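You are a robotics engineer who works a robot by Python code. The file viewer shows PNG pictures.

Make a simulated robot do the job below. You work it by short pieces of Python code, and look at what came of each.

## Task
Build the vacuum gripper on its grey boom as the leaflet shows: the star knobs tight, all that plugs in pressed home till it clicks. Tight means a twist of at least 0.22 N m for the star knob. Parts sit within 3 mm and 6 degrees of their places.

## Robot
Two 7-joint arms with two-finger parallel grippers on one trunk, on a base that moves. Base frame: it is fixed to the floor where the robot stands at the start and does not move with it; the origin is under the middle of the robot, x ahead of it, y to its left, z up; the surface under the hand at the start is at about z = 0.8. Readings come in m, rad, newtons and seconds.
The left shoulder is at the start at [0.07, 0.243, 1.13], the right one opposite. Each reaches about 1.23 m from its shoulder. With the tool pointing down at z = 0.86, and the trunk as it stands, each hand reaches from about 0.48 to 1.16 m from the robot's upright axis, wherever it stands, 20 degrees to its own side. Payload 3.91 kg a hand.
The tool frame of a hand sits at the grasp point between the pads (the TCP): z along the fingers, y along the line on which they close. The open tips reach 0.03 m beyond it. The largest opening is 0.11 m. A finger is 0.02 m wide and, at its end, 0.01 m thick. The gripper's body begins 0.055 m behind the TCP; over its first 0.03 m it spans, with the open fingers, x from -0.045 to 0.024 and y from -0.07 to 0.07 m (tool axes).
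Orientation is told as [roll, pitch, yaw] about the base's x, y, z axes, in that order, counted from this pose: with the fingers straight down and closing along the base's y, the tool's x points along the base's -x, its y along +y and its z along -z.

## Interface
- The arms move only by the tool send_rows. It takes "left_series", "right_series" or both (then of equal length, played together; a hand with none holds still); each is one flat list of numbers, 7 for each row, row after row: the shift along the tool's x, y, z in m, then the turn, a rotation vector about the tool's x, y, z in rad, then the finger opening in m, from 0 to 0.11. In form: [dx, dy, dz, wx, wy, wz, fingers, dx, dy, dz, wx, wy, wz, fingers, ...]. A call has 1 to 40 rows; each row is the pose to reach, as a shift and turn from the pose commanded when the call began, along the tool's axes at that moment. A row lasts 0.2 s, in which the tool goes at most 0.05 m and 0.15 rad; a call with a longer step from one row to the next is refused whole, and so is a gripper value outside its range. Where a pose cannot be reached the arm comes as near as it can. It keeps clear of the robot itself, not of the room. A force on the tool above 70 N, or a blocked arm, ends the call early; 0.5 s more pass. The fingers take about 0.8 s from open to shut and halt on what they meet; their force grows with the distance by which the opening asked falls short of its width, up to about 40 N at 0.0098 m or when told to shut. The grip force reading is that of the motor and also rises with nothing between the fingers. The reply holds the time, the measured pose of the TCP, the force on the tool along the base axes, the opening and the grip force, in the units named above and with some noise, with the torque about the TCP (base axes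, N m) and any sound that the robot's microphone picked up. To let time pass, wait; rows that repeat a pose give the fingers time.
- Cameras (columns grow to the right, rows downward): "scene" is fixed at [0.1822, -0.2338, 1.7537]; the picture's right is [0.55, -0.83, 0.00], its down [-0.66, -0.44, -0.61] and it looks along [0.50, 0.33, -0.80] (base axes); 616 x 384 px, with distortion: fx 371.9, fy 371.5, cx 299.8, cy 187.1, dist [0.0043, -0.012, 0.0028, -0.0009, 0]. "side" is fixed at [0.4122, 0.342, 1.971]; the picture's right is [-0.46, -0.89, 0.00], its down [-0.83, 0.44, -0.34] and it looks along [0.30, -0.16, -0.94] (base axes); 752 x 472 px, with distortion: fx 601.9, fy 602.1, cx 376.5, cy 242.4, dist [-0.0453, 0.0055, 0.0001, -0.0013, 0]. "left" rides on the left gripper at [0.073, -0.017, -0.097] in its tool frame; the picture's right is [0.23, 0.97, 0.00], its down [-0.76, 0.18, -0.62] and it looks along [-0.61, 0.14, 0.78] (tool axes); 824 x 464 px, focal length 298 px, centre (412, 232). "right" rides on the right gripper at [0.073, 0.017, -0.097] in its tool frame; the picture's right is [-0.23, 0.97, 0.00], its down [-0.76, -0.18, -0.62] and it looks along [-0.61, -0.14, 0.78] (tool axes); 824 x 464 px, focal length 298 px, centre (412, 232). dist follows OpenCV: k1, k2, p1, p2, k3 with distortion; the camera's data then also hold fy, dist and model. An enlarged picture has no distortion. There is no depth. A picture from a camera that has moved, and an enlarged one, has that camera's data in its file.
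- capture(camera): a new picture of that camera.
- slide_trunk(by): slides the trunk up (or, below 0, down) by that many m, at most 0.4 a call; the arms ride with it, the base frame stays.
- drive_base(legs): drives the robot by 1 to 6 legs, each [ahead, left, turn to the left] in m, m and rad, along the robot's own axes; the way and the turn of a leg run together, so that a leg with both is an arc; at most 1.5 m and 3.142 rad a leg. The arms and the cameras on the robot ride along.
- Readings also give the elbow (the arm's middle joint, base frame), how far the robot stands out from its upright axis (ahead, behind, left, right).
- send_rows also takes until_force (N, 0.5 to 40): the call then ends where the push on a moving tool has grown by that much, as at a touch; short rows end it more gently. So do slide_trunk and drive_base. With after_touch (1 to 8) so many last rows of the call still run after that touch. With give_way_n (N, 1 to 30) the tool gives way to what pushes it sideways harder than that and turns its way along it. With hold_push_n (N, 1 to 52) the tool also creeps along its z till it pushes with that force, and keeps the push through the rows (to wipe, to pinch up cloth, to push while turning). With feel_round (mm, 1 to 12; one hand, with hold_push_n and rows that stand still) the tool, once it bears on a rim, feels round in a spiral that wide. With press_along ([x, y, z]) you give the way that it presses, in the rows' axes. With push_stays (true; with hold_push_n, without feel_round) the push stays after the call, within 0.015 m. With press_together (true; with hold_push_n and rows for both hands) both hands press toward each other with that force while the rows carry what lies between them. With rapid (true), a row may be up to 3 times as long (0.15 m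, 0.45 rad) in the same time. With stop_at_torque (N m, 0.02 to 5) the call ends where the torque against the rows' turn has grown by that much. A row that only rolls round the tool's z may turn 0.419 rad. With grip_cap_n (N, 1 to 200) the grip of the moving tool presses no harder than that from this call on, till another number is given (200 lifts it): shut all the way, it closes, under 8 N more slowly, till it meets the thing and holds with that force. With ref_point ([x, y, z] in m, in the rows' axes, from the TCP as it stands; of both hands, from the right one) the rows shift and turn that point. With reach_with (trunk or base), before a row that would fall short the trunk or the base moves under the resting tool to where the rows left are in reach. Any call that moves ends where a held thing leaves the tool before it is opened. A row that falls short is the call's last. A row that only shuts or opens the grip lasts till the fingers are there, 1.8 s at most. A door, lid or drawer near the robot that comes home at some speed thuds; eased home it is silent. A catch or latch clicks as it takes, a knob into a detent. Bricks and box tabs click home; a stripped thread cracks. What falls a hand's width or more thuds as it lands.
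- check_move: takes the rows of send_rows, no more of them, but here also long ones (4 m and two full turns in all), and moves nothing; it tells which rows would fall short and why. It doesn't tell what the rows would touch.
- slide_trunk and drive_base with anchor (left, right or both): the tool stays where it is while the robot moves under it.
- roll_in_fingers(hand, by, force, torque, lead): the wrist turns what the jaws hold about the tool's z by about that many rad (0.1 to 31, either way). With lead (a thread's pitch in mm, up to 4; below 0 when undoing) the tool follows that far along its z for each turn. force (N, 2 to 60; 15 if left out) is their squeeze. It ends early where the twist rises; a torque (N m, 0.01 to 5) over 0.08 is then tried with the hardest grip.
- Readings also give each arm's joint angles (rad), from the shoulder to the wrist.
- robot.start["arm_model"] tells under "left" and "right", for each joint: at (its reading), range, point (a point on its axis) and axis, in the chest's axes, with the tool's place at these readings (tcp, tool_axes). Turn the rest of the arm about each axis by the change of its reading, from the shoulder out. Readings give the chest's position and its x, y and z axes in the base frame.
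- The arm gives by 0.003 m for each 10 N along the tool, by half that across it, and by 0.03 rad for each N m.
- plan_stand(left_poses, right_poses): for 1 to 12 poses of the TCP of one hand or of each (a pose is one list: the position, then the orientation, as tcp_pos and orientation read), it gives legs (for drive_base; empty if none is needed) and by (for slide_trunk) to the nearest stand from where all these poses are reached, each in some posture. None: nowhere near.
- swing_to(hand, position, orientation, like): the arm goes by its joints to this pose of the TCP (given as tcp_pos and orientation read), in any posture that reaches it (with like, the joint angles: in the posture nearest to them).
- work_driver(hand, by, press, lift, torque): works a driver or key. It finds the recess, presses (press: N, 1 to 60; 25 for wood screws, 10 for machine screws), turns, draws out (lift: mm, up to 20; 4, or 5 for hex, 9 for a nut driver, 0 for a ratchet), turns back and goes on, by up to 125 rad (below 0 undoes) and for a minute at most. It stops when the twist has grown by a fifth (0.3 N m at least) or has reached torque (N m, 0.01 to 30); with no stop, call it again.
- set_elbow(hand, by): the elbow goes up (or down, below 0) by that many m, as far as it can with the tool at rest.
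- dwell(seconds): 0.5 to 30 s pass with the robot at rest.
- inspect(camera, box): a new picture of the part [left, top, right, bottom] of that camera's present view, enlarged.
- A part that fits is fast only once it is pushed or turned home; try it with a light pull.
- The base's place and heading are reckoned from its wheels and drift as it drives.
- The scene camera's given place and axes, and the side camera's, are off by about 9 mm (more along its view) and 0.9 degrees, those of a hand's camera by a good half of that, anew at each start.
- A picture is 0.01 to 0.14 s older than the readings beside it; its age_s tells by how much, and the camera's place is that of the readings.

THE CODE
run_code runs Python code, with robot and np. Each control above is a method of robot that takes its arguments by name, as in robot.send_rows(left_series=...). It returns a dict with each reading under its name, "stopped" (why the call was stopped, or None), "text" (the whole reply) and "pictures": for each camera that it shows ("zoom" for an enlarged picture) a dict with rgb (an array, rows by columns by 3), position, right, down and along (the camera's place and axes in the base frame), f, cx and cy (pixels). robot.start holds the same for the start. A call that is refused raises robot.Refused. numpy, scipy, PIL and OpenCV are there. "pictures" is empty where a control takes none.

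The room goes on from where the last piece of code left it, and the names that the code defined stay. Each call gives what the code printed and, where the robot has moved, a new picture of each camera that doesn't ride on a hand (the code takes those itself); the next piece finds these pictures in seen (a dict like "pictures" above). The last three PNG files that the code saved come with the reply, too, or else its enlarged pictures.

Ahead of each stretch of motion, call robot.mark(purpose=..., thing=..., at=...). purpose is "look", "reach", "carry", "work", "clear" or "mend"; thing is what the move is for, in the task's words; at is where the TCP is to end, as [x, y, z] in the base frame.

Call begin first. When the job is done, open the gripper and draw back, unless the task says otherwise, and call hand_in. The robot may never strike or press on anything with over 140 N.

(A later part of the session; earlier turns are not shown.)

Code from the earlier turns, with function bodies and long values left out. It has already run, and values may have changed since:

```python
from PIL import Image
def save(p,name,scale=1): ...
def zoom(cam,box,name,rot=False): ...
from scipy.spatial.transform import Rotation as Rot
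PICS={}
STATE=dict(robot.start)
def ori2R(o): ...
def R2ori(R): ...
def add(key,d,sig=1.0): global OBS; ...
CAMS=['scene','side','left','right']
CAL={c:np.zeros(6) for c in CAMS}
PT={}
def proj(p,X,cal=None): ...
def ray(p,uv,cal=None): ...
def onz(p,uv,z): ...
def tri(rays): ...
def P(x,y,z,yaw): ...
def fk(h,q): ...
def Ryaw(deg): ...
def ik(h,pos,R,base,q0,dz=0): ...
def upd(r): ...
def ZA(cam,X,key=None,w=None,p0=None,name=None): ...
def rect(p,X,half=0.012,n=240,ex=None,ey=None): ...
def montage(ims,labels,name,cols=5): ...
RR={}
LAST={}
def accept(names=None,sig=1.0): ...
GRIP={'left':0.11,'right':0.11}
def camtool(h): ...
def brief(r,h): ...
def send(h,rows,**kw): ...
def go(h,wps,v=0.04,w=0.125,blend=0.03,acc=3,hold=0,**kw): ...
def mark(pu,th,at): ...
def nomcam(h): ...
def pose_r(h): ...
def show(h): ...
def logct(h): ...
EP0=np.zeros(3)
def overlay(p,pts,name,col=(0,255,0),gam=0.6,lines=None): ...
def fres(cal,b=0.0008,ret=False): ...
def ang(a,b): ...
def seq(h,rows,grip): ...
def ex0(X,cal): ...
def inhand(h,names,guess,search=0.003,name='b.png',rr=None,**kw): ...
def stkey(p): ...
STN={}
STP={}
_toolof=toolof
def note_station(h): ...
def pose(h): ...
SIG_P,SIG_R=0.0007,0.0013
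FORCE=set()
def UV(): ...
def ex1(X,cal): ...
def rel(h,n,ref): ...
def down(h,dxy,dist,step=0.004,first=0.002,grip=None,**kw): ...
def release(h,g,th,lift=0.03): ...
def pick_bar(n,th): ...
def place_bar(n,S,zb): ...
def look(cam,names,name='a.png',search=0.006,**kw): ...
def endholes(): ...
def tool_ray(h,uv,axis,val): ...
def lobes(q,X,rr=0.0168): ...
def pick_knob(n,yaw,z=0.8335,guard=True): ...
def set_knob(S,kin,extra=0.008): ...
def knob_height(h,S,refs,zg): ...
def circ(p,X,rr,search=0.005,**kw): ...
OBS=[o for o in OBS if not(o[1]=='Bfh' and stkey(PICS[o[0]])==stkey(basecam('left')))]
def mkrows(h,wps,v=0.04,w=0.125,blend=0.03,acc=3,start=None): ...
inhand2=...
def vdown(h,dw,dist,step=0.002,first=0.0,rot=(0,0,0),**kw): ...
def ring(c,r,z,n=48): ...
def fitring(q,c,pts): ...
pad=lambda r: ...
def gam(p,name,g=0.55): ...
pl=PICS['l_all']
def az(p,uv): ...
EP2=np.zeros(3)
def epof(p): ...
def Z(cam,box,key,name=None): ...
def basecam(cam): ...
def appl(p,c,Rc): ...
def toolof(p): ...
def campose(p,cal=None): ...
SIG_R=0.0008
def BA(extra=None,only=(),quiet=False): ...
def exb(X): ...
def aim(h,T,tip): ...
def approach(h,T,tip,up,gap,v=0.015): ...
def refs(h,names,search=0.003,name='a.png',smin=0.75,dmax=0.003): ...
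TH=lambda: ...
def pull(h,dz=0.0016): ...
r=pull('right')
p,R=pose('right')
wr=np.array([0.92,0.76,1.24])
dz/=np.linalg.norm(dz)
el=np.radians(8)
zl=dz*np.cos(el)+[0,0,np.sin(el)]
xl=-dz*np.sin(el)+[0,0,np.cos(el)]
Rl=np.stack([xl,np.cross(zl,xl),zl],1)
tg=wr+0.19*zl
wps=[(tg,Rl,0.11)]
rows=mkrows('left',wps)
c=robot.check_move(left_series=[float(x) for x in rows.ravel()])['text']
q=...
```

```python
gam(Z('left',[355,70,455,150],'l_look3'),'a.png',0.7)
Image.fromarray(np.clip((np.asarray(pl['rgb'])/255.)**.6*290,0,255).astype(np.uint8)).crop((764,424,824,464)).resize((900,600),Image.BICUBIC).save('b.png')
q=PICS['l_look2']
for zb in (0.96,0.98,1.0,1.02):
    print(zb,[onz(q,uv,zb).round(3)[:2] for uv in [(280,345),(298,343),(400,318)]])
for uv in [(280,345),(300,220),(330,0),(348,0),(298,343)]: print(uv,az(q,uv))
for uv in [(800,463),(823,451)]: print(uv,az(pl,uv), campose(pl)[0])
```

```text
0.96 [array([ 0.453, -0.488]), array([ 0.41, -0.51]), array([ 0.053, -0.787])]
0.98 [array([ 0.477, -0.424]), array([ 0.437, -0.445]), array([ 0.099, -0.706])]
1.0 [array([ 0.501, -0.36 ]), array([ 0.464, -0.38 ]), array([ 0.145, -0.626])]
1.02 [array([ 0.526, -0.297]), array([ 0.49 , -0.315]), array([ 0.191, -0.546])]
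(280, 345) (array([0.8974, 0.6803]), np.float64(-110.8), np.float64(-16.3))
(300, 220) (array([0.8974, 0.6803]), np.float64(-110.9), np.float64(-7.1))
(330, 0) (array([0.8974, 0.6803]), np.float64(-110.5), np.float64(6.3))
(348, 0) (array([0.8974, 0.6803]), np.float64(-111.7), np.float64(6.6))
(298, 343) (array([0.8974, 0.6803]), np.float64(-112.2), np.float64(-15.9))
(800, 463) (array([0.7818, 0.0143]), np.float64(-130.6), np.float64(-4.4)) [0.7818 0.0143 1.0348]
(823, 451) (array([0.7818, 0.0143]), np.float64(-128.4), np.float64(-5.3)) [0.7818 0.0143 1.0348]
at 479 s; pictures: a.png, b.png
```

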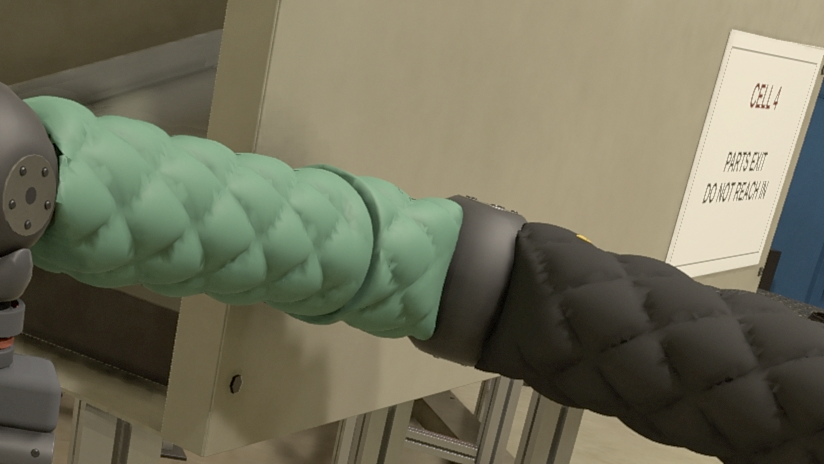

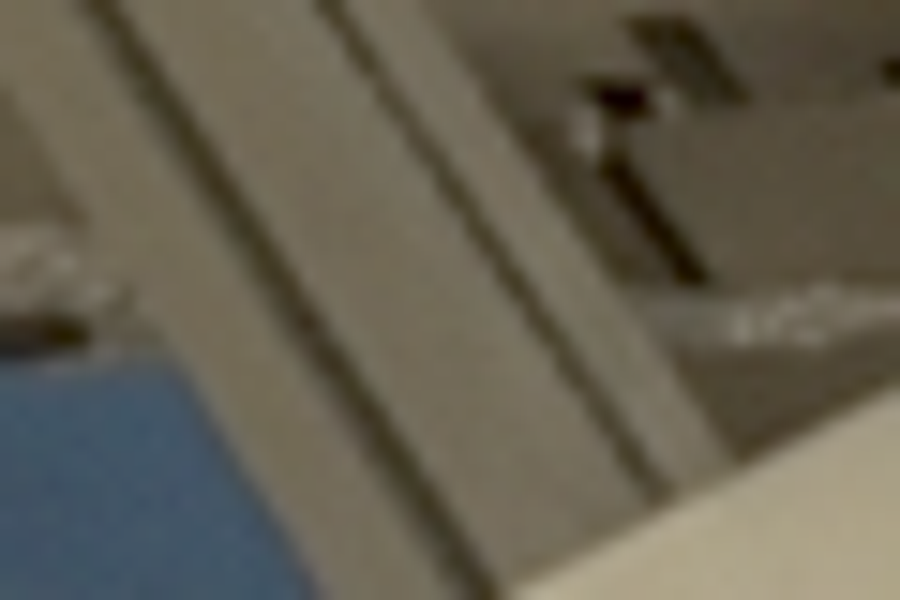

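```python
q=PICS['l_look']
for uv in [(660,368),(720,345),(655,350)]: print(uv,onz(q,uv,0.03).round(2),az(q,uv)[1:])
for uv in [(760,262),(735,235),(800,170)]: print(uv,az(q,uv)[1:])
gam(Z('left',[620,130,824,400],'l_look4'),'a.png',0.7)
HA=np.array([0.465,-0.456]); HB=np.array([0.424,-0.478]); HC=HB+1.0*np.array([-0.788,-0.615]); HD=HA+0.5*np.array([0.615,-0.788])
def segd(P,a,b):
    t=np.clip((P-a)@(b-a)/((b-a)@(b-a)),0,1); return np.linalg.norm(P-a-t[:,None]*(b-a),axis=1).min()
def clear(sh,wr):
    d=np.linalg.norm(wr-sh); u=(wr-sh)/d; al=(0.545**2-0.50**2+d*d)/(2*d); el=sh+al*u+np.sqrt(max(0,0.545**2-al*al))*np.array([u[1],-u[0]])
    t=np.linspace(0,1,30)[:,None]; P=np.r_[sh+t*(el-sh),el+t*(wr-el)]
    return min(segd(P,HA,HB),segd(P,HB,HC),segd(P,HA,HD))-0.068,el
print('check now',clear(np.array([0.035,0.017]),np.array([0.68,-0.231])),STATE['right_elbow'],'at touch',clear(np.array([0.035,0.017]),np.array([0.672,-0.29])))
for dy in (0.12,0.17,0.2):
    sh=np.array([0.035,0.017+dy]); print(dy,{n:round(clear(sh,PT[n][:2])[0],3) for n in ['wh','cB','cD','cA','r2','y2','b2','g1']})
```

```text
(660, 368) [-1.39  0.47  0.03] (np.float64(-174.6), np.float64(-29.5))
(720, 345) [-2.25  0.53  0.03] (np.float64(-177.2), np.float64(-22.4))
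(655, 350) [-1.53  0.37  0.03] (np.float64(-172.7), np.float64(-27.9))
(760, 262) (np.float64(-173.9), np.float64(-11.3))
(735, 235) (np.float64(-170.3), np.float64(-9.6))
(800, 170) (np.float64(-170.6), np.float64(-0.4))
check now (np.float64(0.015297053799206178), array([ 0.2489, -0.4843])) [0.2435, -0.4834, 1.1103] at touch (np.float64(-0.0024590692487489463), array([ 0.2168, -0.4968]))
0.12 {'wh': np.float64(0.044), 'cB': np.float64(0.066), 'cD': np.float64(0.079), 'cA': np.float64(0.092), 'r2': np.float64(0.107), 'y2': np.float64(0.103), 'b2': np.float64(0.128), 'g1': np.float64(0.146)}
0.17 {'wh': np.float64(0.066), 'cB': np.float64(0.093), 'cD': np.float64(0.101), 'cA': np.float64(0.122), 'r2': np.float64(0.133), 'y2': np.float64(0.115), 'b2': np.float64(0.143), 'g1': np.float64(0.195)}
0.2 {'wh': np.float64(0.078), 'cB': np.float64(0.108), 'cD': np.float64(0.113), 'cA': np.float64(0.14), 'r2': np.float64(0.148), 'y2': np.float64(0.122), 'b2': np.float64(0.152), 'g1': np.float64(0.218)}
at 479 s; pictures: a.png
```

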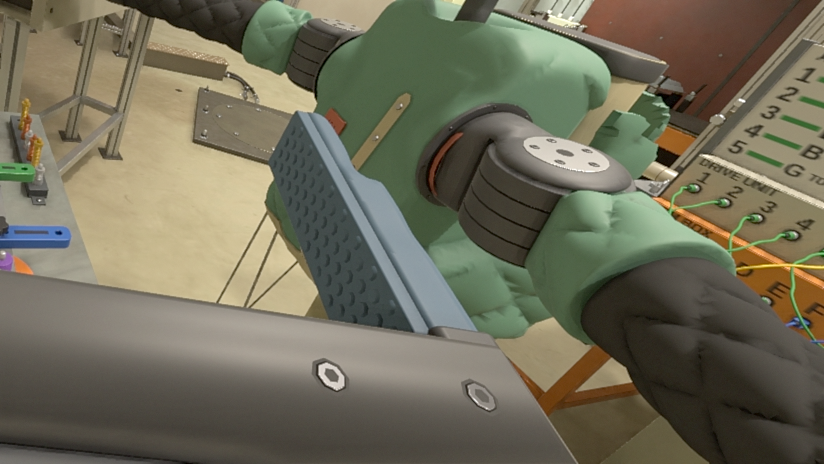

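```python
BA(ex1,quiet=True)
EPS={0:EP0,2:EP2,3:EP2.copy()}; EP3=EPS[3]
def BA(extra=None,only=(),quiet=False):
    names=sorted({o[1] for o in OBS}); names=[n for n in names if len({(PICS[o[0]]['cam'],tuple(np.round(PICS[o[0]]['position'],2))) for o in OBS if o[1]==n})>=2 or n in FORCE]
    obs=[o for o in OBS if o[1] in names]
    X0=np.array([PT[n] if n in PT else tri([ray(PICS[o[0]],o[2]) for o in obs if o[1]==n]) for n in names])
    idx={n:i for i,n in enumerate(names)}; P_=[PICS[o[0]] for o in obs]
    cams=np.array([CAMS.index(p['cam']) for p in P_]); ii=np.array([idx[o[1]] for o in obs])
    for p in P_: campose(p)
    sts=sorted({stkey(p) for p in P_ if p['cam'] in('left','right')}); ns=len(sts); sidx={k:i for i,k in enumerate(sts)}
    si=np.array([sidx[stkey(p)] if p['cam'] in('left','right') else ns for p in P_])
    tc=np.array([_toolof(p)[0] if p['cam'] in('left','right') else np.zeros(3) for p in P_])
    Rs=np.array([p['_R'] for p in P_]); cs=np.array([p['position'] for p in P_]); ei=np.array([epof(p) for p in P_])
    fs=np.array([[p[k] for k in('f','cx','cy')] for p in P_]); uv=np.array([o[2] for o in obs]); sg=np.array([o[3] for o in obs])
    sp=np.array([STP.get(k,np.zeros(6)) for k in sts]); ss=np.array([(0.71 if k in STP else 1)*np.r_[[SIG_P]*3,[SIG_R]*3] for k in sts]); o0=33; o1=o0+6*ns
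    def rep(x):
        cal=x[:24].reshape(4,6); E=np.array([x[24:27],[0,0,0],x[27:30],x[30:33]])[ei]; S=np.r_[x[o0:o1].reshape(-1,6),np.zeros((1,6))]; X=x[o1:].reshape(-1,3)[ii].copy()
        X[:,:2]-=E[:,:2]; c,s=np.cos(E[:,2]),np.sin(E[:,2]); X=np.c_[c*X[:,0]+s*X[:,1],-s*X[:,0]+c*X[:,1],X[:,2]]
        X=np.einsum('ni,nij->nj',X-tc-S[si,:3],Rot.from_rotvec(S[:,3:]).as_matrix()[si])+tc
        q=np.einsum('ni,nij->nj',X-cs,Rs)-cal[cams,:3]; q=np.einsum('ni,nij->nj',q,Rot.from_rotvec(cal[:,3:]).as_matrix()[cams])
        return fs[:,:1]*q[:,:2]/q[:,2:]+fs[:,1:]-uv
    def f1(x): return (rep(x)/sg[:,None]).ravel()
    def f2(x):
        X=x[o1:].reshape(-1,3); return extra({n:X[i] for n,i in idx.items()},{c:x[6*i:6*i+6] for i,c in enumerate(CAMS)})
    pm=np.r_[np.zeros(o0),sp.ravel()]; c6=np.array([.005,.005,.008,.009,.009,.009]); psd=np.r_[c6,c6,.55*c6,.55*c6,[.004,.004,.005]*3,ss.ravel()]
    x=np.concatenate([np.concatenate([CAL[c] for c in CAMS]),EP0,EP2,EP3,np.array([STN.get(k,np.zeros(6)) for k in sts]).ravel(),X0.ravel()])
    rowst=np.repeat(si,2); rowpt=np.repeat(ii,2); J2=None
    for it in range(6):
        r1=f1(x); J1=np.zeros((len(r1),len(x))); ar=np.arange(len(r1))
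        for j in range(o0):
            x2=x.copy(); x2[j]+=1e-6; J1[:,j]=(f1(x2)-r1)/1e-6
        for j in range(6):
            x2=x.copy(); x2[o0+j:o1:6]+=1e-6; d=(f1(x2)-r1)/1e-6; m=rowst<ns; J1[ar[m],o0+6*rowst[m]+j]=d[m]
        for j in range(3):
            x2=x.copy(); x2[o1+j::3]+=1e-6; J1[ar,o1+3*rowpt+j]=(f1(x2)-r1)/1e-6
        r2=f2(x)
        if J2 is None or it==2:
            J2=np.zeros((len(r2),len(x)))
            for j in list(range(12,24))+list(range(o1,len(x))):
                x2=x.copy(); x2[j]+=1e-6; J2[:,j]=(f2(x2)-r2)/1e-6
        J3=np.zeros((o1,len(x))); J3[np.arange(o1),np.arange(o1)]=1/psd
        r=np.r_[r1,r2,(x[:o1]-pm)/psd]; J=np.r_[J1,J2,J3]; dx=np.zeros(len(x))
        for k in range(3):
            w=1/np.sqrt(1+((r+J@dx)/2.5)**2); Hh=(J*w[:,None]).T@J; dx=-np.linalg.solve(Hh,(J*w[:,None]).T@r)
        x=x+dx
        if np.abs(dx).max()<3e-5: break
    for i,c in enumerate(CAMS): CAL[c]=x[6*i:6*i+6]
    EP0[:]=x[24:27]; EP2[:]=x[27:30]; EP3[:]=x[30:33]
    for i,k in enumerate(sts): STN[k]=x[o0+6*i:o0+6+6*i]
    for n,i in idx.items(): PT[n]=x[o1+3*i:o1+3+3*i]
    if not quiet or only: sd=np.sqrt(np.diag(np.linalg.inv(Hh)))
    if not quiet:
        print('cost',round(((r+J@dx)**2).sum(),1),'dof',len(r)-len(x),'ep3',EP3*1000,sd[30:33]*1000)
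        print('right',np.round(CAL['right']*1000,1),np.round(sd[18:24]*1000,1))
    for n in only:
        if n in idx: print(n,np.round(PT[n],4),np.round(sd[o1+3*idx[n]:o1+3+3*idx[n]]*1000,1))
    for o,e in zip(obs,rep(x)):
        if np.linalg.norm(e)>3*o[3]: print('big',o[0],o[1],np.round(e,1))
mark('mend','white silencer (room for the right forearm)',pose('right')[0])
r=upd(robot.drive_base(legs=[[-0.0496,0.1626,0.0]],anchor='both')); print(r['text']); EPOCH=3
show('right'); show('left')
refs('right',['cB','cD','b2','g2','b1','y1','g1','r1'],search=0.007,dmax=0.008); print(EP3*1000)
gam(Z('left',[280,0,560,200],'l_look2'),'b.png',0.7)
```

```text
time_s: 483.3
left_tcp_pos: [0.8433, 0.5875, 1.2688]
left_orientation: [3.137, 1.431, -1.998]
left_force: [0.8, -0.8, 1.1]
left_wrist_torque: [-0.01, -0.01, -0.06]
left_grip_width: 0.11
left_finger_force: 0.0
left_joint angles: [1.395, 1.204, -1.11, 1.674, 0.005, 1.225, -1.309]
left_elbow: [0.5305, 1.0562, 1.1047]
right_tcp_pos: [0.6804, -0.2303, 0.9804]
right_orientation: [-0.002, -0.001, 1.399]
right_force: [-0.2, -0.1, -0.4]
right_wrist_torque: [0.01, 0.01, 0.04]
right_grip_width: 0.0365
right_finger_force: 0.0
right_joint angles: [1.494, 1.065, -1.372, 1.653, 1.541, -1.696, -1.11]
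right_elbow: [0.187, -0.3346, 1.1131]
trunk travel left (down, up): [-0.572, 0.368]
robot x, y, heading: [0.0388, 0.4444, -0.299]
stands out: [0.866, 0.27, 0.822, 0.785]
chest position: [0.0475, 0.4364, 1.1256]
chest axes: [[0.9572, -0.2895, -0.0088], [0.2895, 0.9572, -0.0003], [0.0085, -0.0023, 1.0]]
stops so far: 2
right pose [ 0.6786 -0.2295  0.9806] [-0.07 -0.07 80.11]
left pose [0.8429 0.5889 1.2678] [ 179.74   82.06 -114.43]
cB [ 0.7132 -0.261   0.8381] d [-0.3  0.3  0. ] r 25.16 s 0.69
cD [ 0.6442 -0.2491  0.8381] d [-0.3  0.3  0. ] r 24.97 s 0.84
b2 [ 0.5383 -0.2127  0.8734] d [-0.5  0.4  0. ] r 2.79 s 1.33
g2 [ 0.5455 -0.1711  0.8594] d [-0.5  0.4  0. ] r 2.81 s 1.63
b1 [ 0.5524 -0.1294  0.8732] d [-0.5  0.4  0. ] r 2.81 s 1.35
y1 [ 0.5596 -0.088   0.8894] d [-0.6  0.4  0. ] r 2.8 s 1.28
g1 [ 0.5666 -0.0463  0.8591] d [-0.2  1.3  0. ] r 2.81 s 1.42
r1 [ 0.7371 -0.1224  0.8379] d [0.2 1.1 0. ] r 16.99 s 1.18
used ['cD', 'b2', 'g2', 'b1', 'y1', 'g1', 'r1']
[-0.802   0.7821 -0.3173]
at 483 s; pictures: scene, side, a.png, b.png
```

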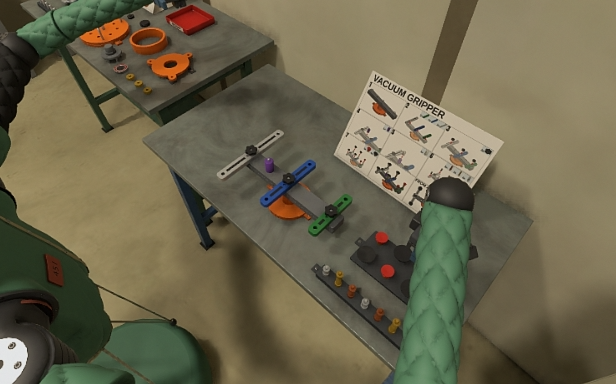

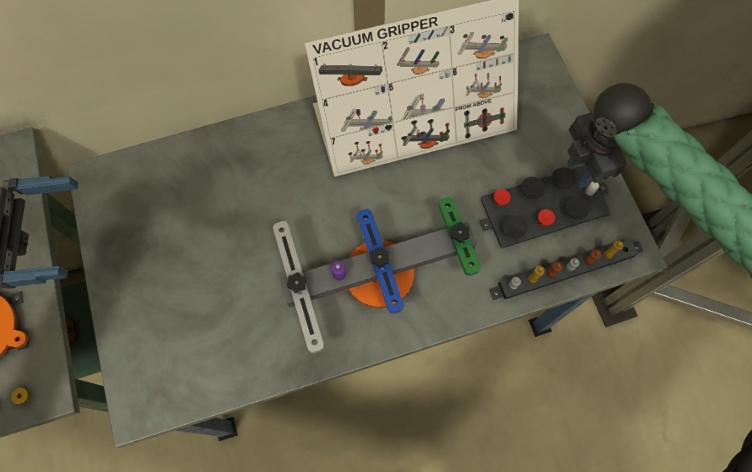

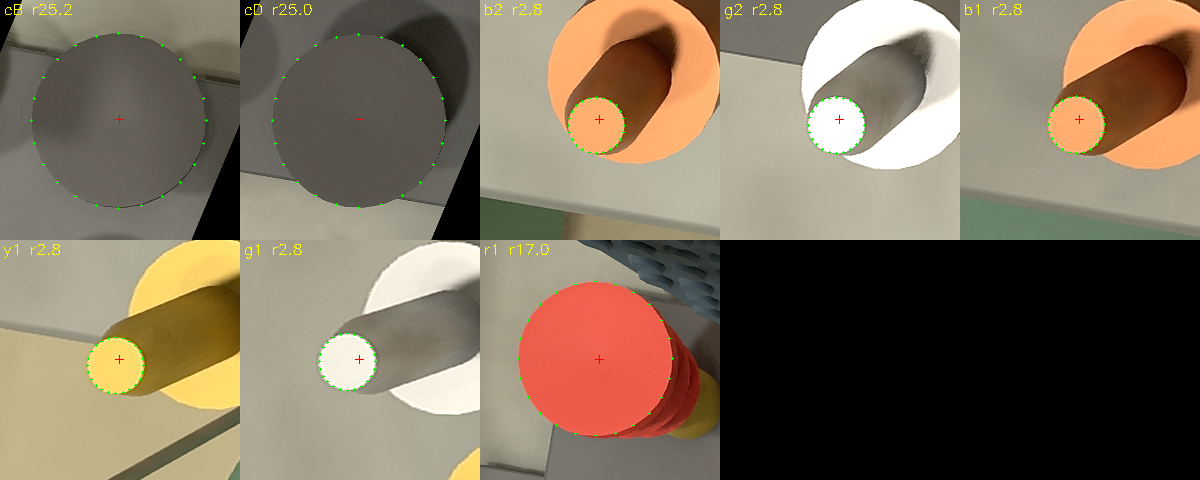

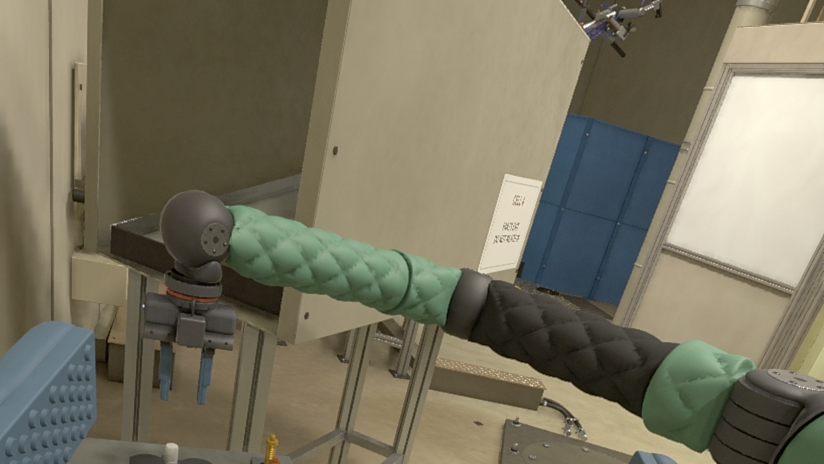

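```python
p,R=pose('right'); tg=np.r_[PT['wh'][:2],0.885]
mark('reach','white silencer',np.r_[PT['wh'][:2],0.845])
r=go('right',[(np.r_[tg[:2],0.93],Ryaw(80.2),0.036),(tg,None,0.036)],blend=0.04,hold=1); print(STATE['right_elbow'])
if not r['stopped']:
    show('right'); refs('right',['wh','cB','cD','y2','b2','g2'],name='a.png',dmax=0.004)
    Z('right',[0,0,824,464],'r_all','b.png'); ZA('right',PT['wh'],name='c.png'); print(PT['wh'])
```

```text
right t 485.5 pos [0.6711, -0.3095, 0.8841] ori [-0.11 -0.06 80.16] F [0.5, -0.1, 0.3] T [0.02, -0.01, 0.0] w 0.0365 gf 0.1 stop None
  > right joints allow a turn about the tool's z of: [4.189, -1.745]
  > stops so far: 2
[0.1659, -0.3363, 1.0819]
right pose [ 0.6698 -0.3095  0.8843] [-0.09 -0.06 80.1 ]
wh [ 0.6696 -0.3093  0.8411] d [-0.1  0.3  0. ] r 8.14 s 0.86
cB [ 0.7133 -0.2609  0.838 ] d [-0.1  0.5  0. ] r 24.91 s 0.7
cD [ 0.6441 -0.2502  0.8381] d [-0.3 -0.7  0. ] r 25.18 s 0.61
y2 [ 0.5308 -0.2538  0.8893] d [-1.   0.6  0. ] r 2.81 s 1.25
b2 [ 0.5382 -0.2126  0.8734] d [-0.5  0.5  0. ] r 2.79 s 0.99
g2 [ 0.5486 -0.169   0.8593] d [2.8 2.6 0. ] r 2.84 s 0.2
used ['wh', 'y2', 'b2']
[ 0.6698 -0.3095  0.841 ]
at 486 s; pictures: scene, side, a.png, b.png, c.png
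```

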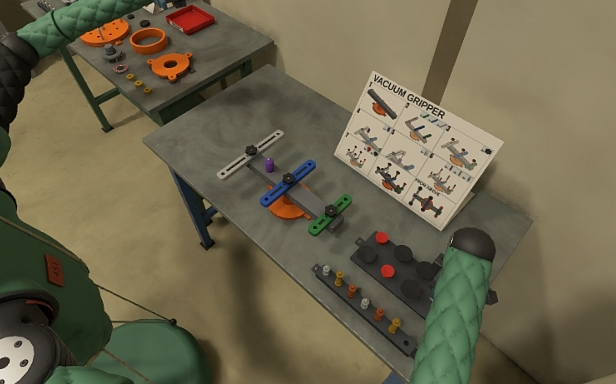

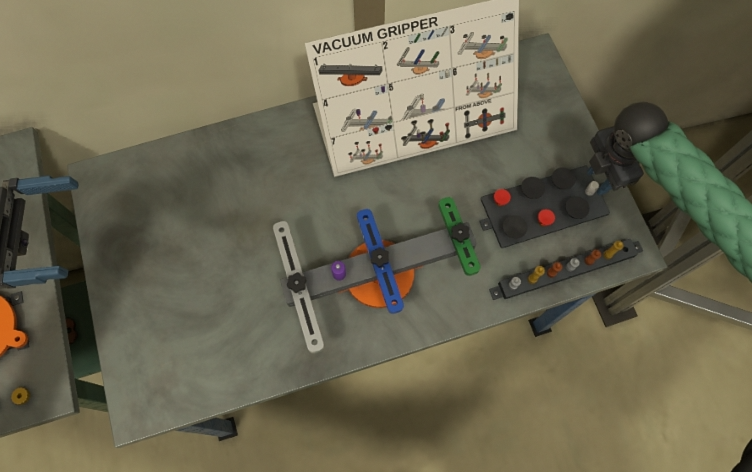

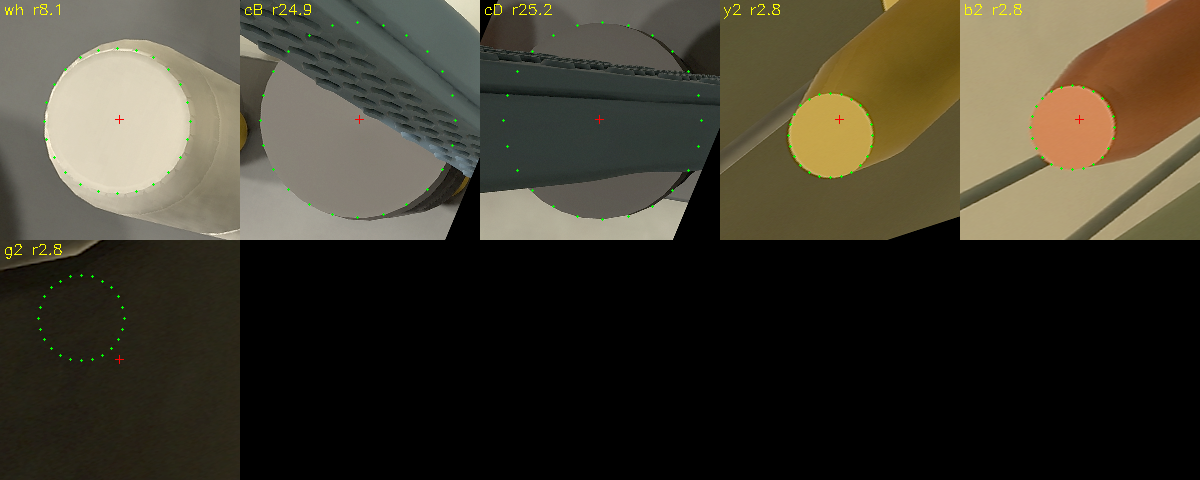

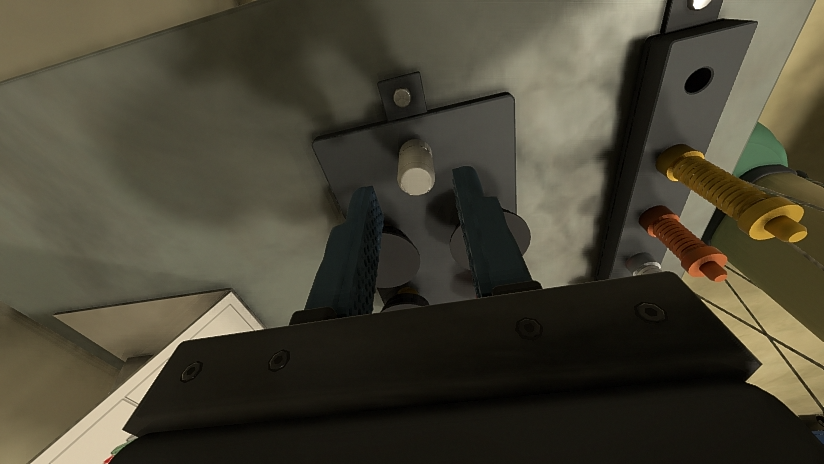

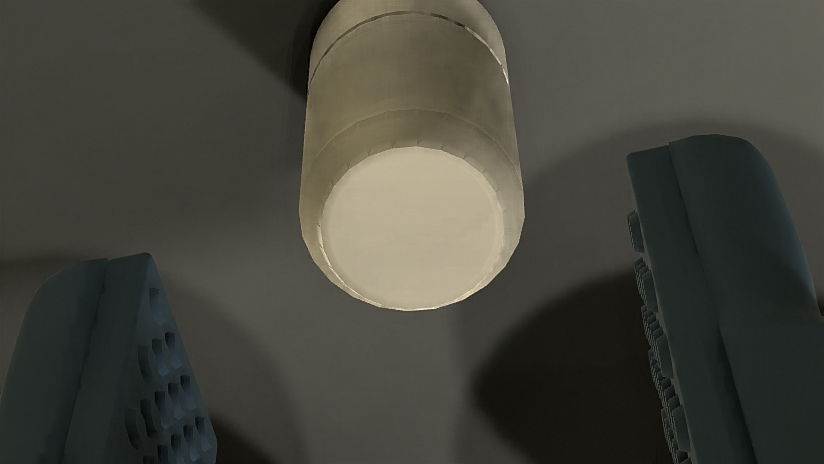

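```python
def pick(n,z,yaw,opening,th,rf=(),smin=0.5,v=0.025):
    h='right'; tg=np.r_[PT[n][:2],z]; mark('reach',th,tg)
    p,R=pose(h); wps=[(np.r_[tg[:2],p[2]+0.4*(z-p[2])],Ryaw(yaw),opening),(tg,None,opening)]
    r=go(h,wps,v=v,acc=2,blend=0.005,hold=1)
    if r['stopped']: return None
    look(h,[n]+list(rf),search=0.003,name='a.png')
    if LAST[n][4]<smin or np.linalg.norm(LAST[n][2]-PT[n])>0.0029: print('CHECK'); return None
    accept([m for m in LAST if m==n or (LAST[m][4]>0.8 and np.linalg.norm(LAST[m][2]-PT[m])<0.003)],sig=2); BA(ex1,quiet=True)
    p,R=pose(h); k=R.T@(PT[n]-p); print('part in tool',k*1000)
    d=k*[0.9,0.9,0] if np.linalg.norm(k[:2])>0.0005 else np.zeros(3)
    if np.linalg.norm(d)>0: r=send(h,[[d[0],d[1],0,0,0,0,0.0]]*5)
    else: r=send(h,[[0,0,0,0,0,0,0.0]])
    p,R=pose(h); up=R.T@np.array([0,0,1.])
    return inhand2(h,n,np.array([0,0,k[2]]),up,name='b.png'),up
res=pick('wh',0.8435,80.2,0.033,'white silencer',['y2'])
if res:
    sin_,up=res
    PT['E']=np.r_[PT['H'][:2],PT['H'][2]+0.0008+0.05]; RR['E']=(0.0018,0.0021)
    PT['Et']=PT['E']-[0,0,0.0098]; RR['Et']=(0.012,0.0125)
    p,R=pose('right'); tg=PT['E']+[0,0,0.067]
    mark('carry','white silencer',PT['E']+[0,0,0.027])
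    rows=mkrows('right',[(p+[0,0,0.13],None,0),(np.r_[tg[:2],1.02],Ryaw(80.2),0),(tg,None,0)],blend=0.04,acc=4)
    send('right',np.r_[rows,rows[-1:]]); print(STATE['right_elbow'])
    show('right'); sin_=inhand2('right','wh',sin_,up,name='b.png')
    look('right',['E','Et','N1','Wnh','Wfh','Bfh','Bnh'],search=0.004,name='a.png'); Z('right',[0,0,824,464],'r_all','c.png')
```

```text
right t 486.5 pos [0.6712, -0.3094, 0.8421] ori [ 0.11 -0.06 80.1 ] F [0.1, -0.6, -0.5] T [0.03, -0.06, 0.03] w 0.0325 gf 0.0 stop None
  > right joints allow a turn about the tool's z of: [4.189, -1.571]
  > stops so far: 2
wh [ 0.6697 -0.3102  0.841 ] d [-0.1 -0.7  0. ] r 7.94 s 1.09
y2 out
part in tool [ 0.7404 -0.3948  1.6853]
right t 487.8 pos [0.672, -0.3101, 0.8441] ori [ 0.23 -0.17 80.1 ] F [-0.6, 0.9, 0.8] T [0.0, 0.04, 0.0] w 0.0189 gf 39.9 stop None
  > right joints allow a turn about the tool's z of: [4.189, -1.571]
  > stops so far: 2
wh tool mm [1.1466 0.1029 1.6839] 0.007934306294878766 0.9706845300311066
right t 493.2 pos [0.7284, 0.2546, 0.998] ori [ 0.11  0.06 80.62] F [-0.3, -0.6, -1.0] T [0.02, 0.01, -0.01] w 0.0189 gf 40.1 stop None
  > right joints allow a turn about the tool's z of: [3.316, -2.618]
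  > stops so far: 2
[0.4524, -0.1604, 1.1122]
right pose [0.7274 0.2545 0.9982] [ 0.07  0.07 80.6 ]
wh tool mm [1.1482 0.0642 1.6838] 0.007921077345573442 1.0027122874480614
E [0.7307 0.253  0.9341] d [ 0.5 -0.5  0. ] r 2.09 s 0.78
Et [0.7306 0.2532 0.9243] d [ 0.4 -0.3  0. ] r 12.46 s 0.57
N1 [0.744  0.3315 0.9152] d [ 0.3 -0.9  0. ] r 4.82 s 0.89
Wnh [0.6331 0.3495 0.8992] d [ 0.7 -1.3  0. ] r 5.23 s 1.56
Wfh [0.8554 0.3124 0.8993] d [ 0.  -0.9  0. ] r 5.23 s 1.37
Bfh [0.8041 0.159  0.8993] d [ 0.3 -0.4  0. ] r 5.24 s 0.79
Bnh out
at 493 s; pictures: scene, side, b.png, a.png, c.png
```

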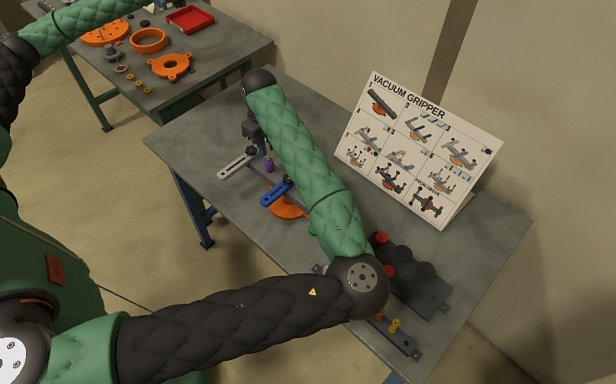

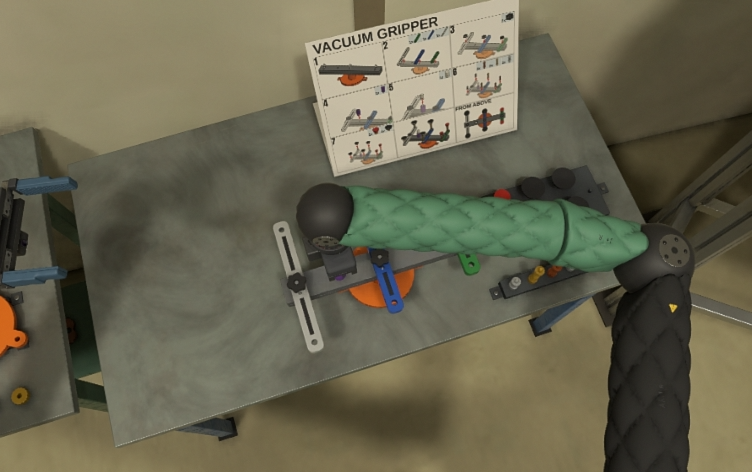

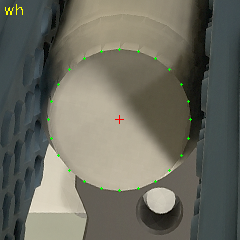

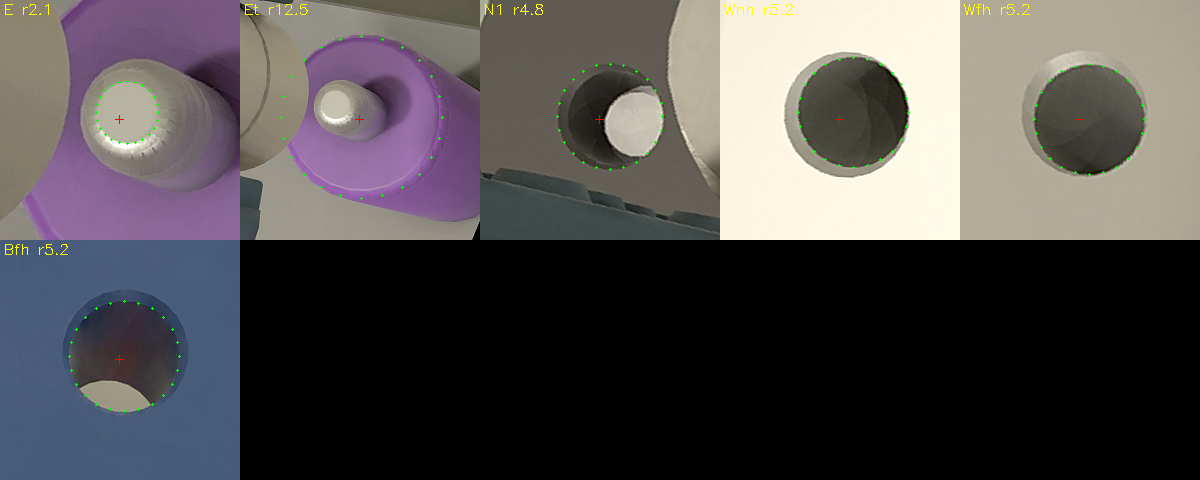

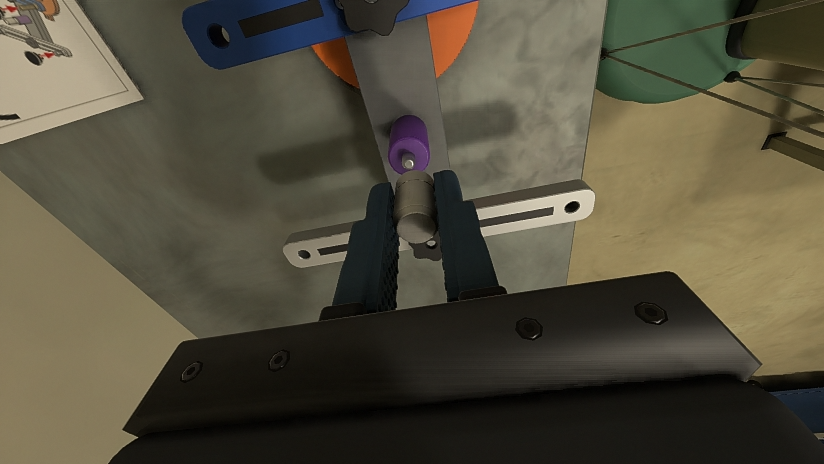

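```python
_exb2=exb
def exb(X):
    r=list(_exb2(X))
    if 'E' in X: r+=list((X['E']-X['H']-[0,0,0.0508])/np.array([0.0003,0.0003,0.0006]))
    return np.array(r)
FORCE|={'E'}
accept(['E','N1','Wnh','Wfh','Bfh'],sig=1.5); BA(ex1,only=['E','H'])
tipS=sin_-0.034*up; aim('right',PT['E'],tipS)
approach('right',PT['E'],tipS,up,0.003)
refs('right',['N1','Wnh','Wfh','Bfh']); show('right'); d=aim('right',PT['E'],tipS)
mark('work','white silencer',PT['E']+[0,0,0.026])
vdown('right',d,-d[2]+0.0098+0.005,step=0.002,first=0.001,until_force=12)
refs('right',['N1','Wnh','Wfh','Bfh']); show('right'); d=aim('right',PT['E']-[0,0,0.0098],tipS)
ZA('side',PT['E'],name='b.png'); ZA('left',PT['E'],name='c.png');
```

```text
cost 170.5 dof 473 ep3 [-0.8507  0.8858  0.0349] [0.3853 0.804  0.9786]
right [-2.6 -1.9  0.3  4.8  5.  -2.9] [0.2 0.3 0.3 1.3 1.  0.8]
E [0.7302 0.2536 0.9343] [0.2 0.3 0.6]
H [0.7302 0.2535 0.8833] [0.1 0.1 0.3]
target - tip (mm) [  3.62  -0.22 -28.69]
right t 494.2 pos [0.7329, 0.2526, 0.9727] ori [ 0.11  0.06 80.62] F [0.1, -0.6, -0.1] T [0.03, -0.02, -0.03] w 0.0189 gf 39.9 stop None
  > right joints allow a turn about the tool's z of: [3.316, -2.618]
  > stops so far: 2
N1 [0.744  0.3318 0.9155] d [ 0.5 -0.5  0. ] r 4.36 s 0.76
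Wnh [0.6325 0.3503 0.8992] d [ 0.2 -0.4  0. ] r 5.25 s 1.54
Wfh [0.8561 0.3128 0.8993] d [ 0.7 -0.4  0. ] r 5.24 s 1.37
Bfh [0.8044 0.1586 0.8993] d [ 0.6 -0.8  0. ] r 5.27 s 0.83
used ['N1', 'Wnh', 'Wfh', 'Bfh']
right pose [0.7311 0.254  0.9732] [ 0.1   0.1  80.59]
target - tip (mm) [-0.6   0.85 -3.2 ]
right t 496.7 pos [0.7307, 0.2529, 0.9621] ori [ 0.11  0.06 80.62] F [-0.2, -4.0, 2.2] T [0.0, -0.02, -0.02] w 0.0189 gf 40.0 stop stopped in row 10 (right hand): the force on the tool changed by as much as was asked; the commanded pose now lies on the row's line, as far along as the tool got
  > right joints allow a turn about the tool's z of: [3.316, -2.618]
  > heard: snap
  > stops so far: 2
  > stopped in row 10 (right hand): the force on the tool changed by as much as was asked; the commanded pose now lies on the row's line, as far along as the tool got
N1 [0.7435 0.3313 0.9155] d [-0.1 -1.   0. ] r 4.37 s 0.87
Wnh [0.6326 0.3498 0.8992] d [ 0.3 -0.9  0. ] r 5.22 s 1.52
Wfh [0.855  0.3124 0.8993] d [-0.4 -0.9  0. ] r 5.2 s 1.35
Bfh [0.8037 0.159  0.8994] d [-0.2 -0.4  0. ] r 5.25 s 0.84
used ['N1', 'Wnh', 'Wfh', 'Bfh']
right pose [0.7303 0.2543 0.9624] [ 0.11  0.09 80.59]
target - tip (mm) [ 0.13  0.59 -2.23]
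at 497 s; pictures: scene, side, a.png, b.png, c.png
```

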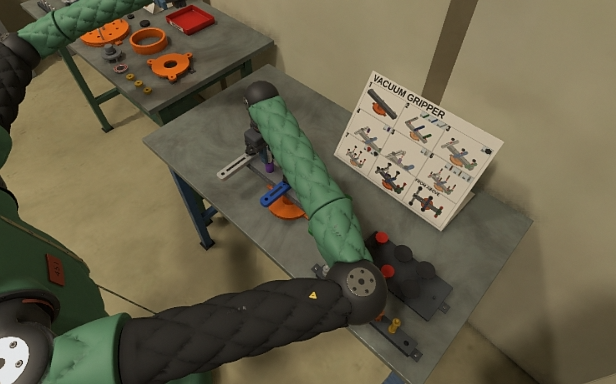

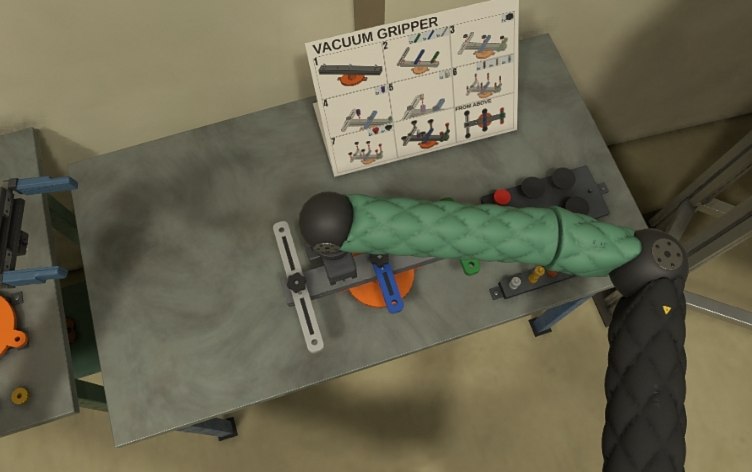

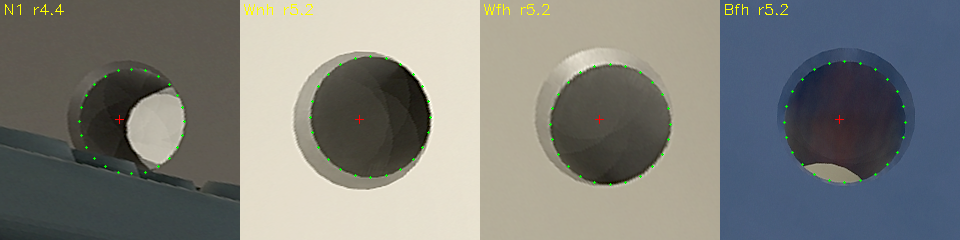

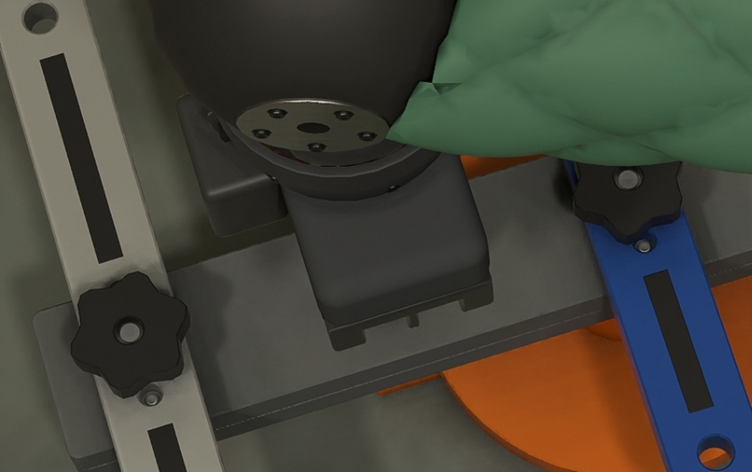

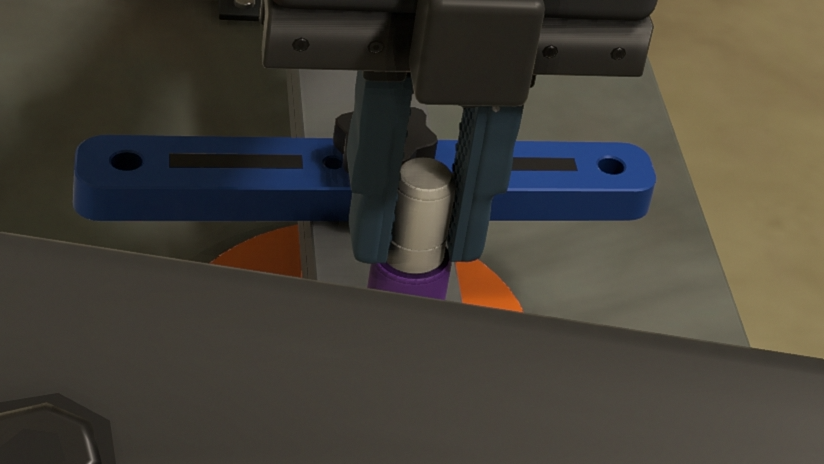

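```python
r=pull('right',0.0014)
Z('right',[340,110,500,270],'r_s','a.png'); ZA('left',PT['E'],name='c.png');
```

```text
right t 497.6 pos [0.7307, 0.2529, 0.9621] ori [ 0.11  0.06 80.62] F [0.4, -3.2, -2.3] T [0.0, -0.04, 0.0] w 0.0189 gf 40.3 stop None
  > right joints allow a turn about the tool's z of: [3.316, -2.618]
  > stops so far: 2
at 498 s; pictures: scene, side, a.png, c.png
```

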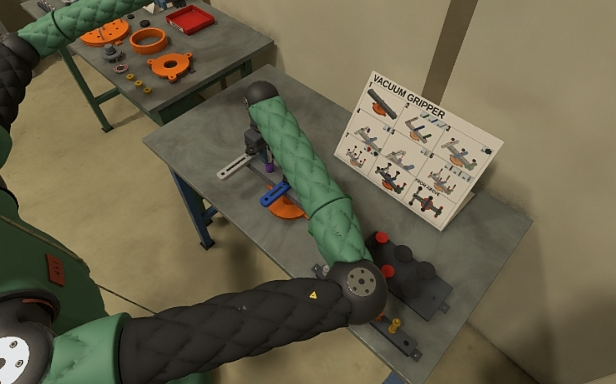

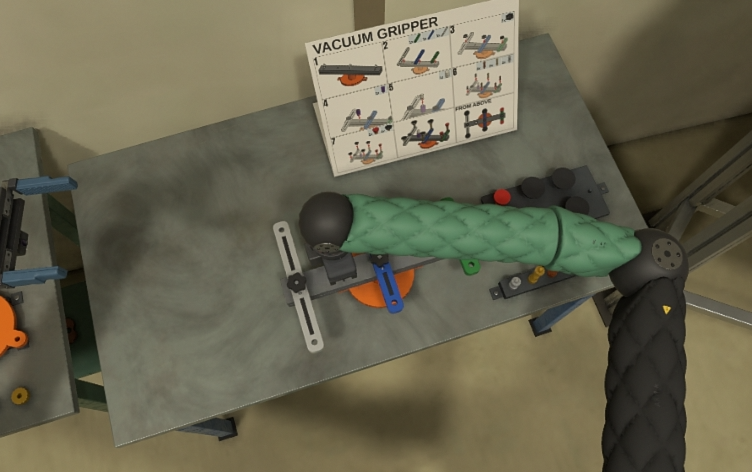

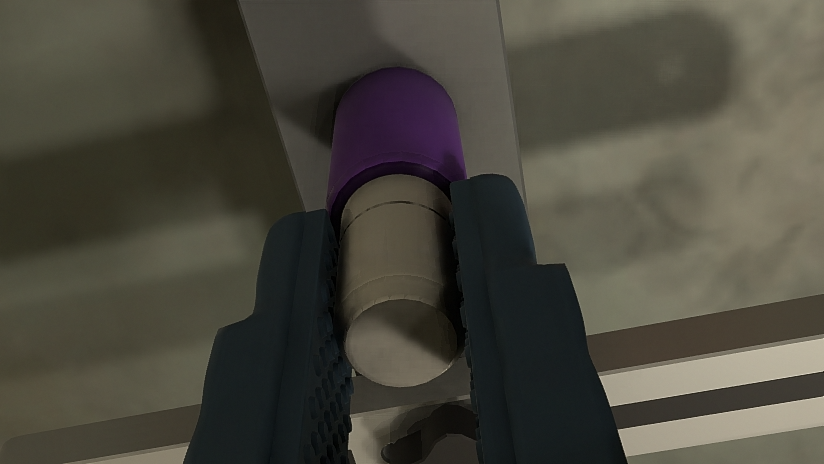

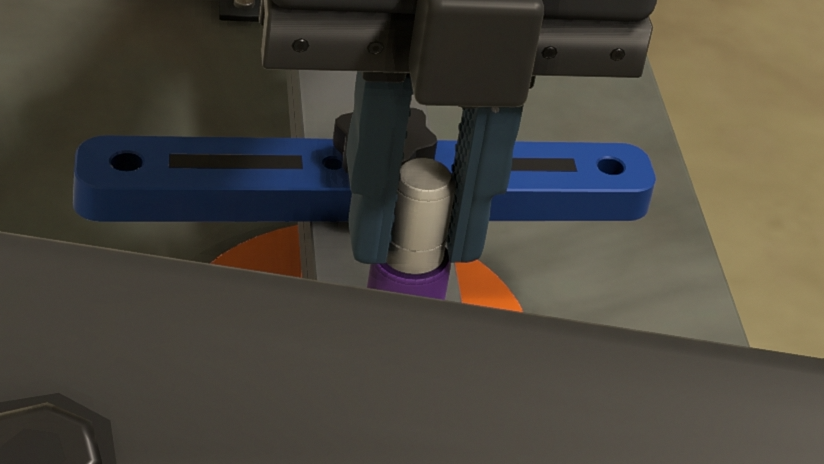

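```python
SL={'g':0.0402,'b':0.0542,'y':0.0702}
RR['foot']=(0.0089,0.0091); RR['collar']=(0.0089,0.0091)
def to_part(n,th,zgrasp,yaw,opening,ztravel,zh,via=None):
    p,R=pose('right'); tg=np.r_[PT[n][:2],zh]; mark('reach',th,np.r_[PT[n][:2],zgrasp])
    wps=[(np.r_[p[:2],max(ztravel,p[2]+0.045)],None,opening)]+([(via,None,opening)] if via is not None else [])+[(np.r_[tg[:2],ztravel-0.01],Ryaw(yaw),opening),(tg,None,opening)]
    r=go('right',wps,blend=0.035,hold=1,v=0.045); print('elbow',STATE['right_elbow']); return not r['stopped']
release('right',0.034,'white silencer')
if to_part('g1','grey stem',0.854,80.2,0.034,1.02,0.905):
    show('right'); refs('right',['g1','y1','Gnh','N3','cC','sc3'][:5],name='a.png'); print(PT['g1'])
    Z('right',[0,0,824,464],'r_all','b.png'); ZA('scene',PT['E'],name='c.png')
```

```text
right t 499.1 pos [0.7319, 0.2532, 0.9625] ori [ 0.11 -0.06 80.62] F [-0.3, -0.8, 0.1] T [-0.02, 0.0, -0.01] w 0.0339 gf 0.0 stop None
  > right joints allow a turn about the tool's z of: [3.316, -2.618]
  > stops so far: 2
right t 502.3 pos [0.5668, -0.0469, 0.9065] ori [-0.11 -0.06 80.21] F [-0.9, 1.1, 0.6] T [0.03, 0.01, -0.01] w 0.0339 gf 0.0 stop None
  > right joints allow a turn about the tool's z of: [3.665, -2.269]
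  > stops so far: 2
elbow [0.1547, -0.3399, 1.0767]
right pose [ 0.5655 -0.0461  0.9065] [-0.12 -0.01 80.15]
g1 [ 0.5669 -0.0476  0.8593] d [-0.2 -0.4  0. ] r 2.79 s 1.08
y1 [ 0.5598 -0.089   0.8894] d [-0.3 -0.5  0. ] r 2.79 s 0.71
Gnh [0.6282 0.0283 0.8994] d [0.2 1.1 0. ] r 5.24 s 0.13
N3 [0.6868 0.016  0.9152] d [-3.  -0.8  0. ] r 4.45 s 0.14
cC [ 0.6677 -0.1115  0.838 ] d [-0.2 -0.1  0. ] r 24.94 s 0.63
used ['g1']
[ 0.5671 -0.0473  0.8593]
at 502 s; pictures: scene, side, a.png, b.png, c.png
```

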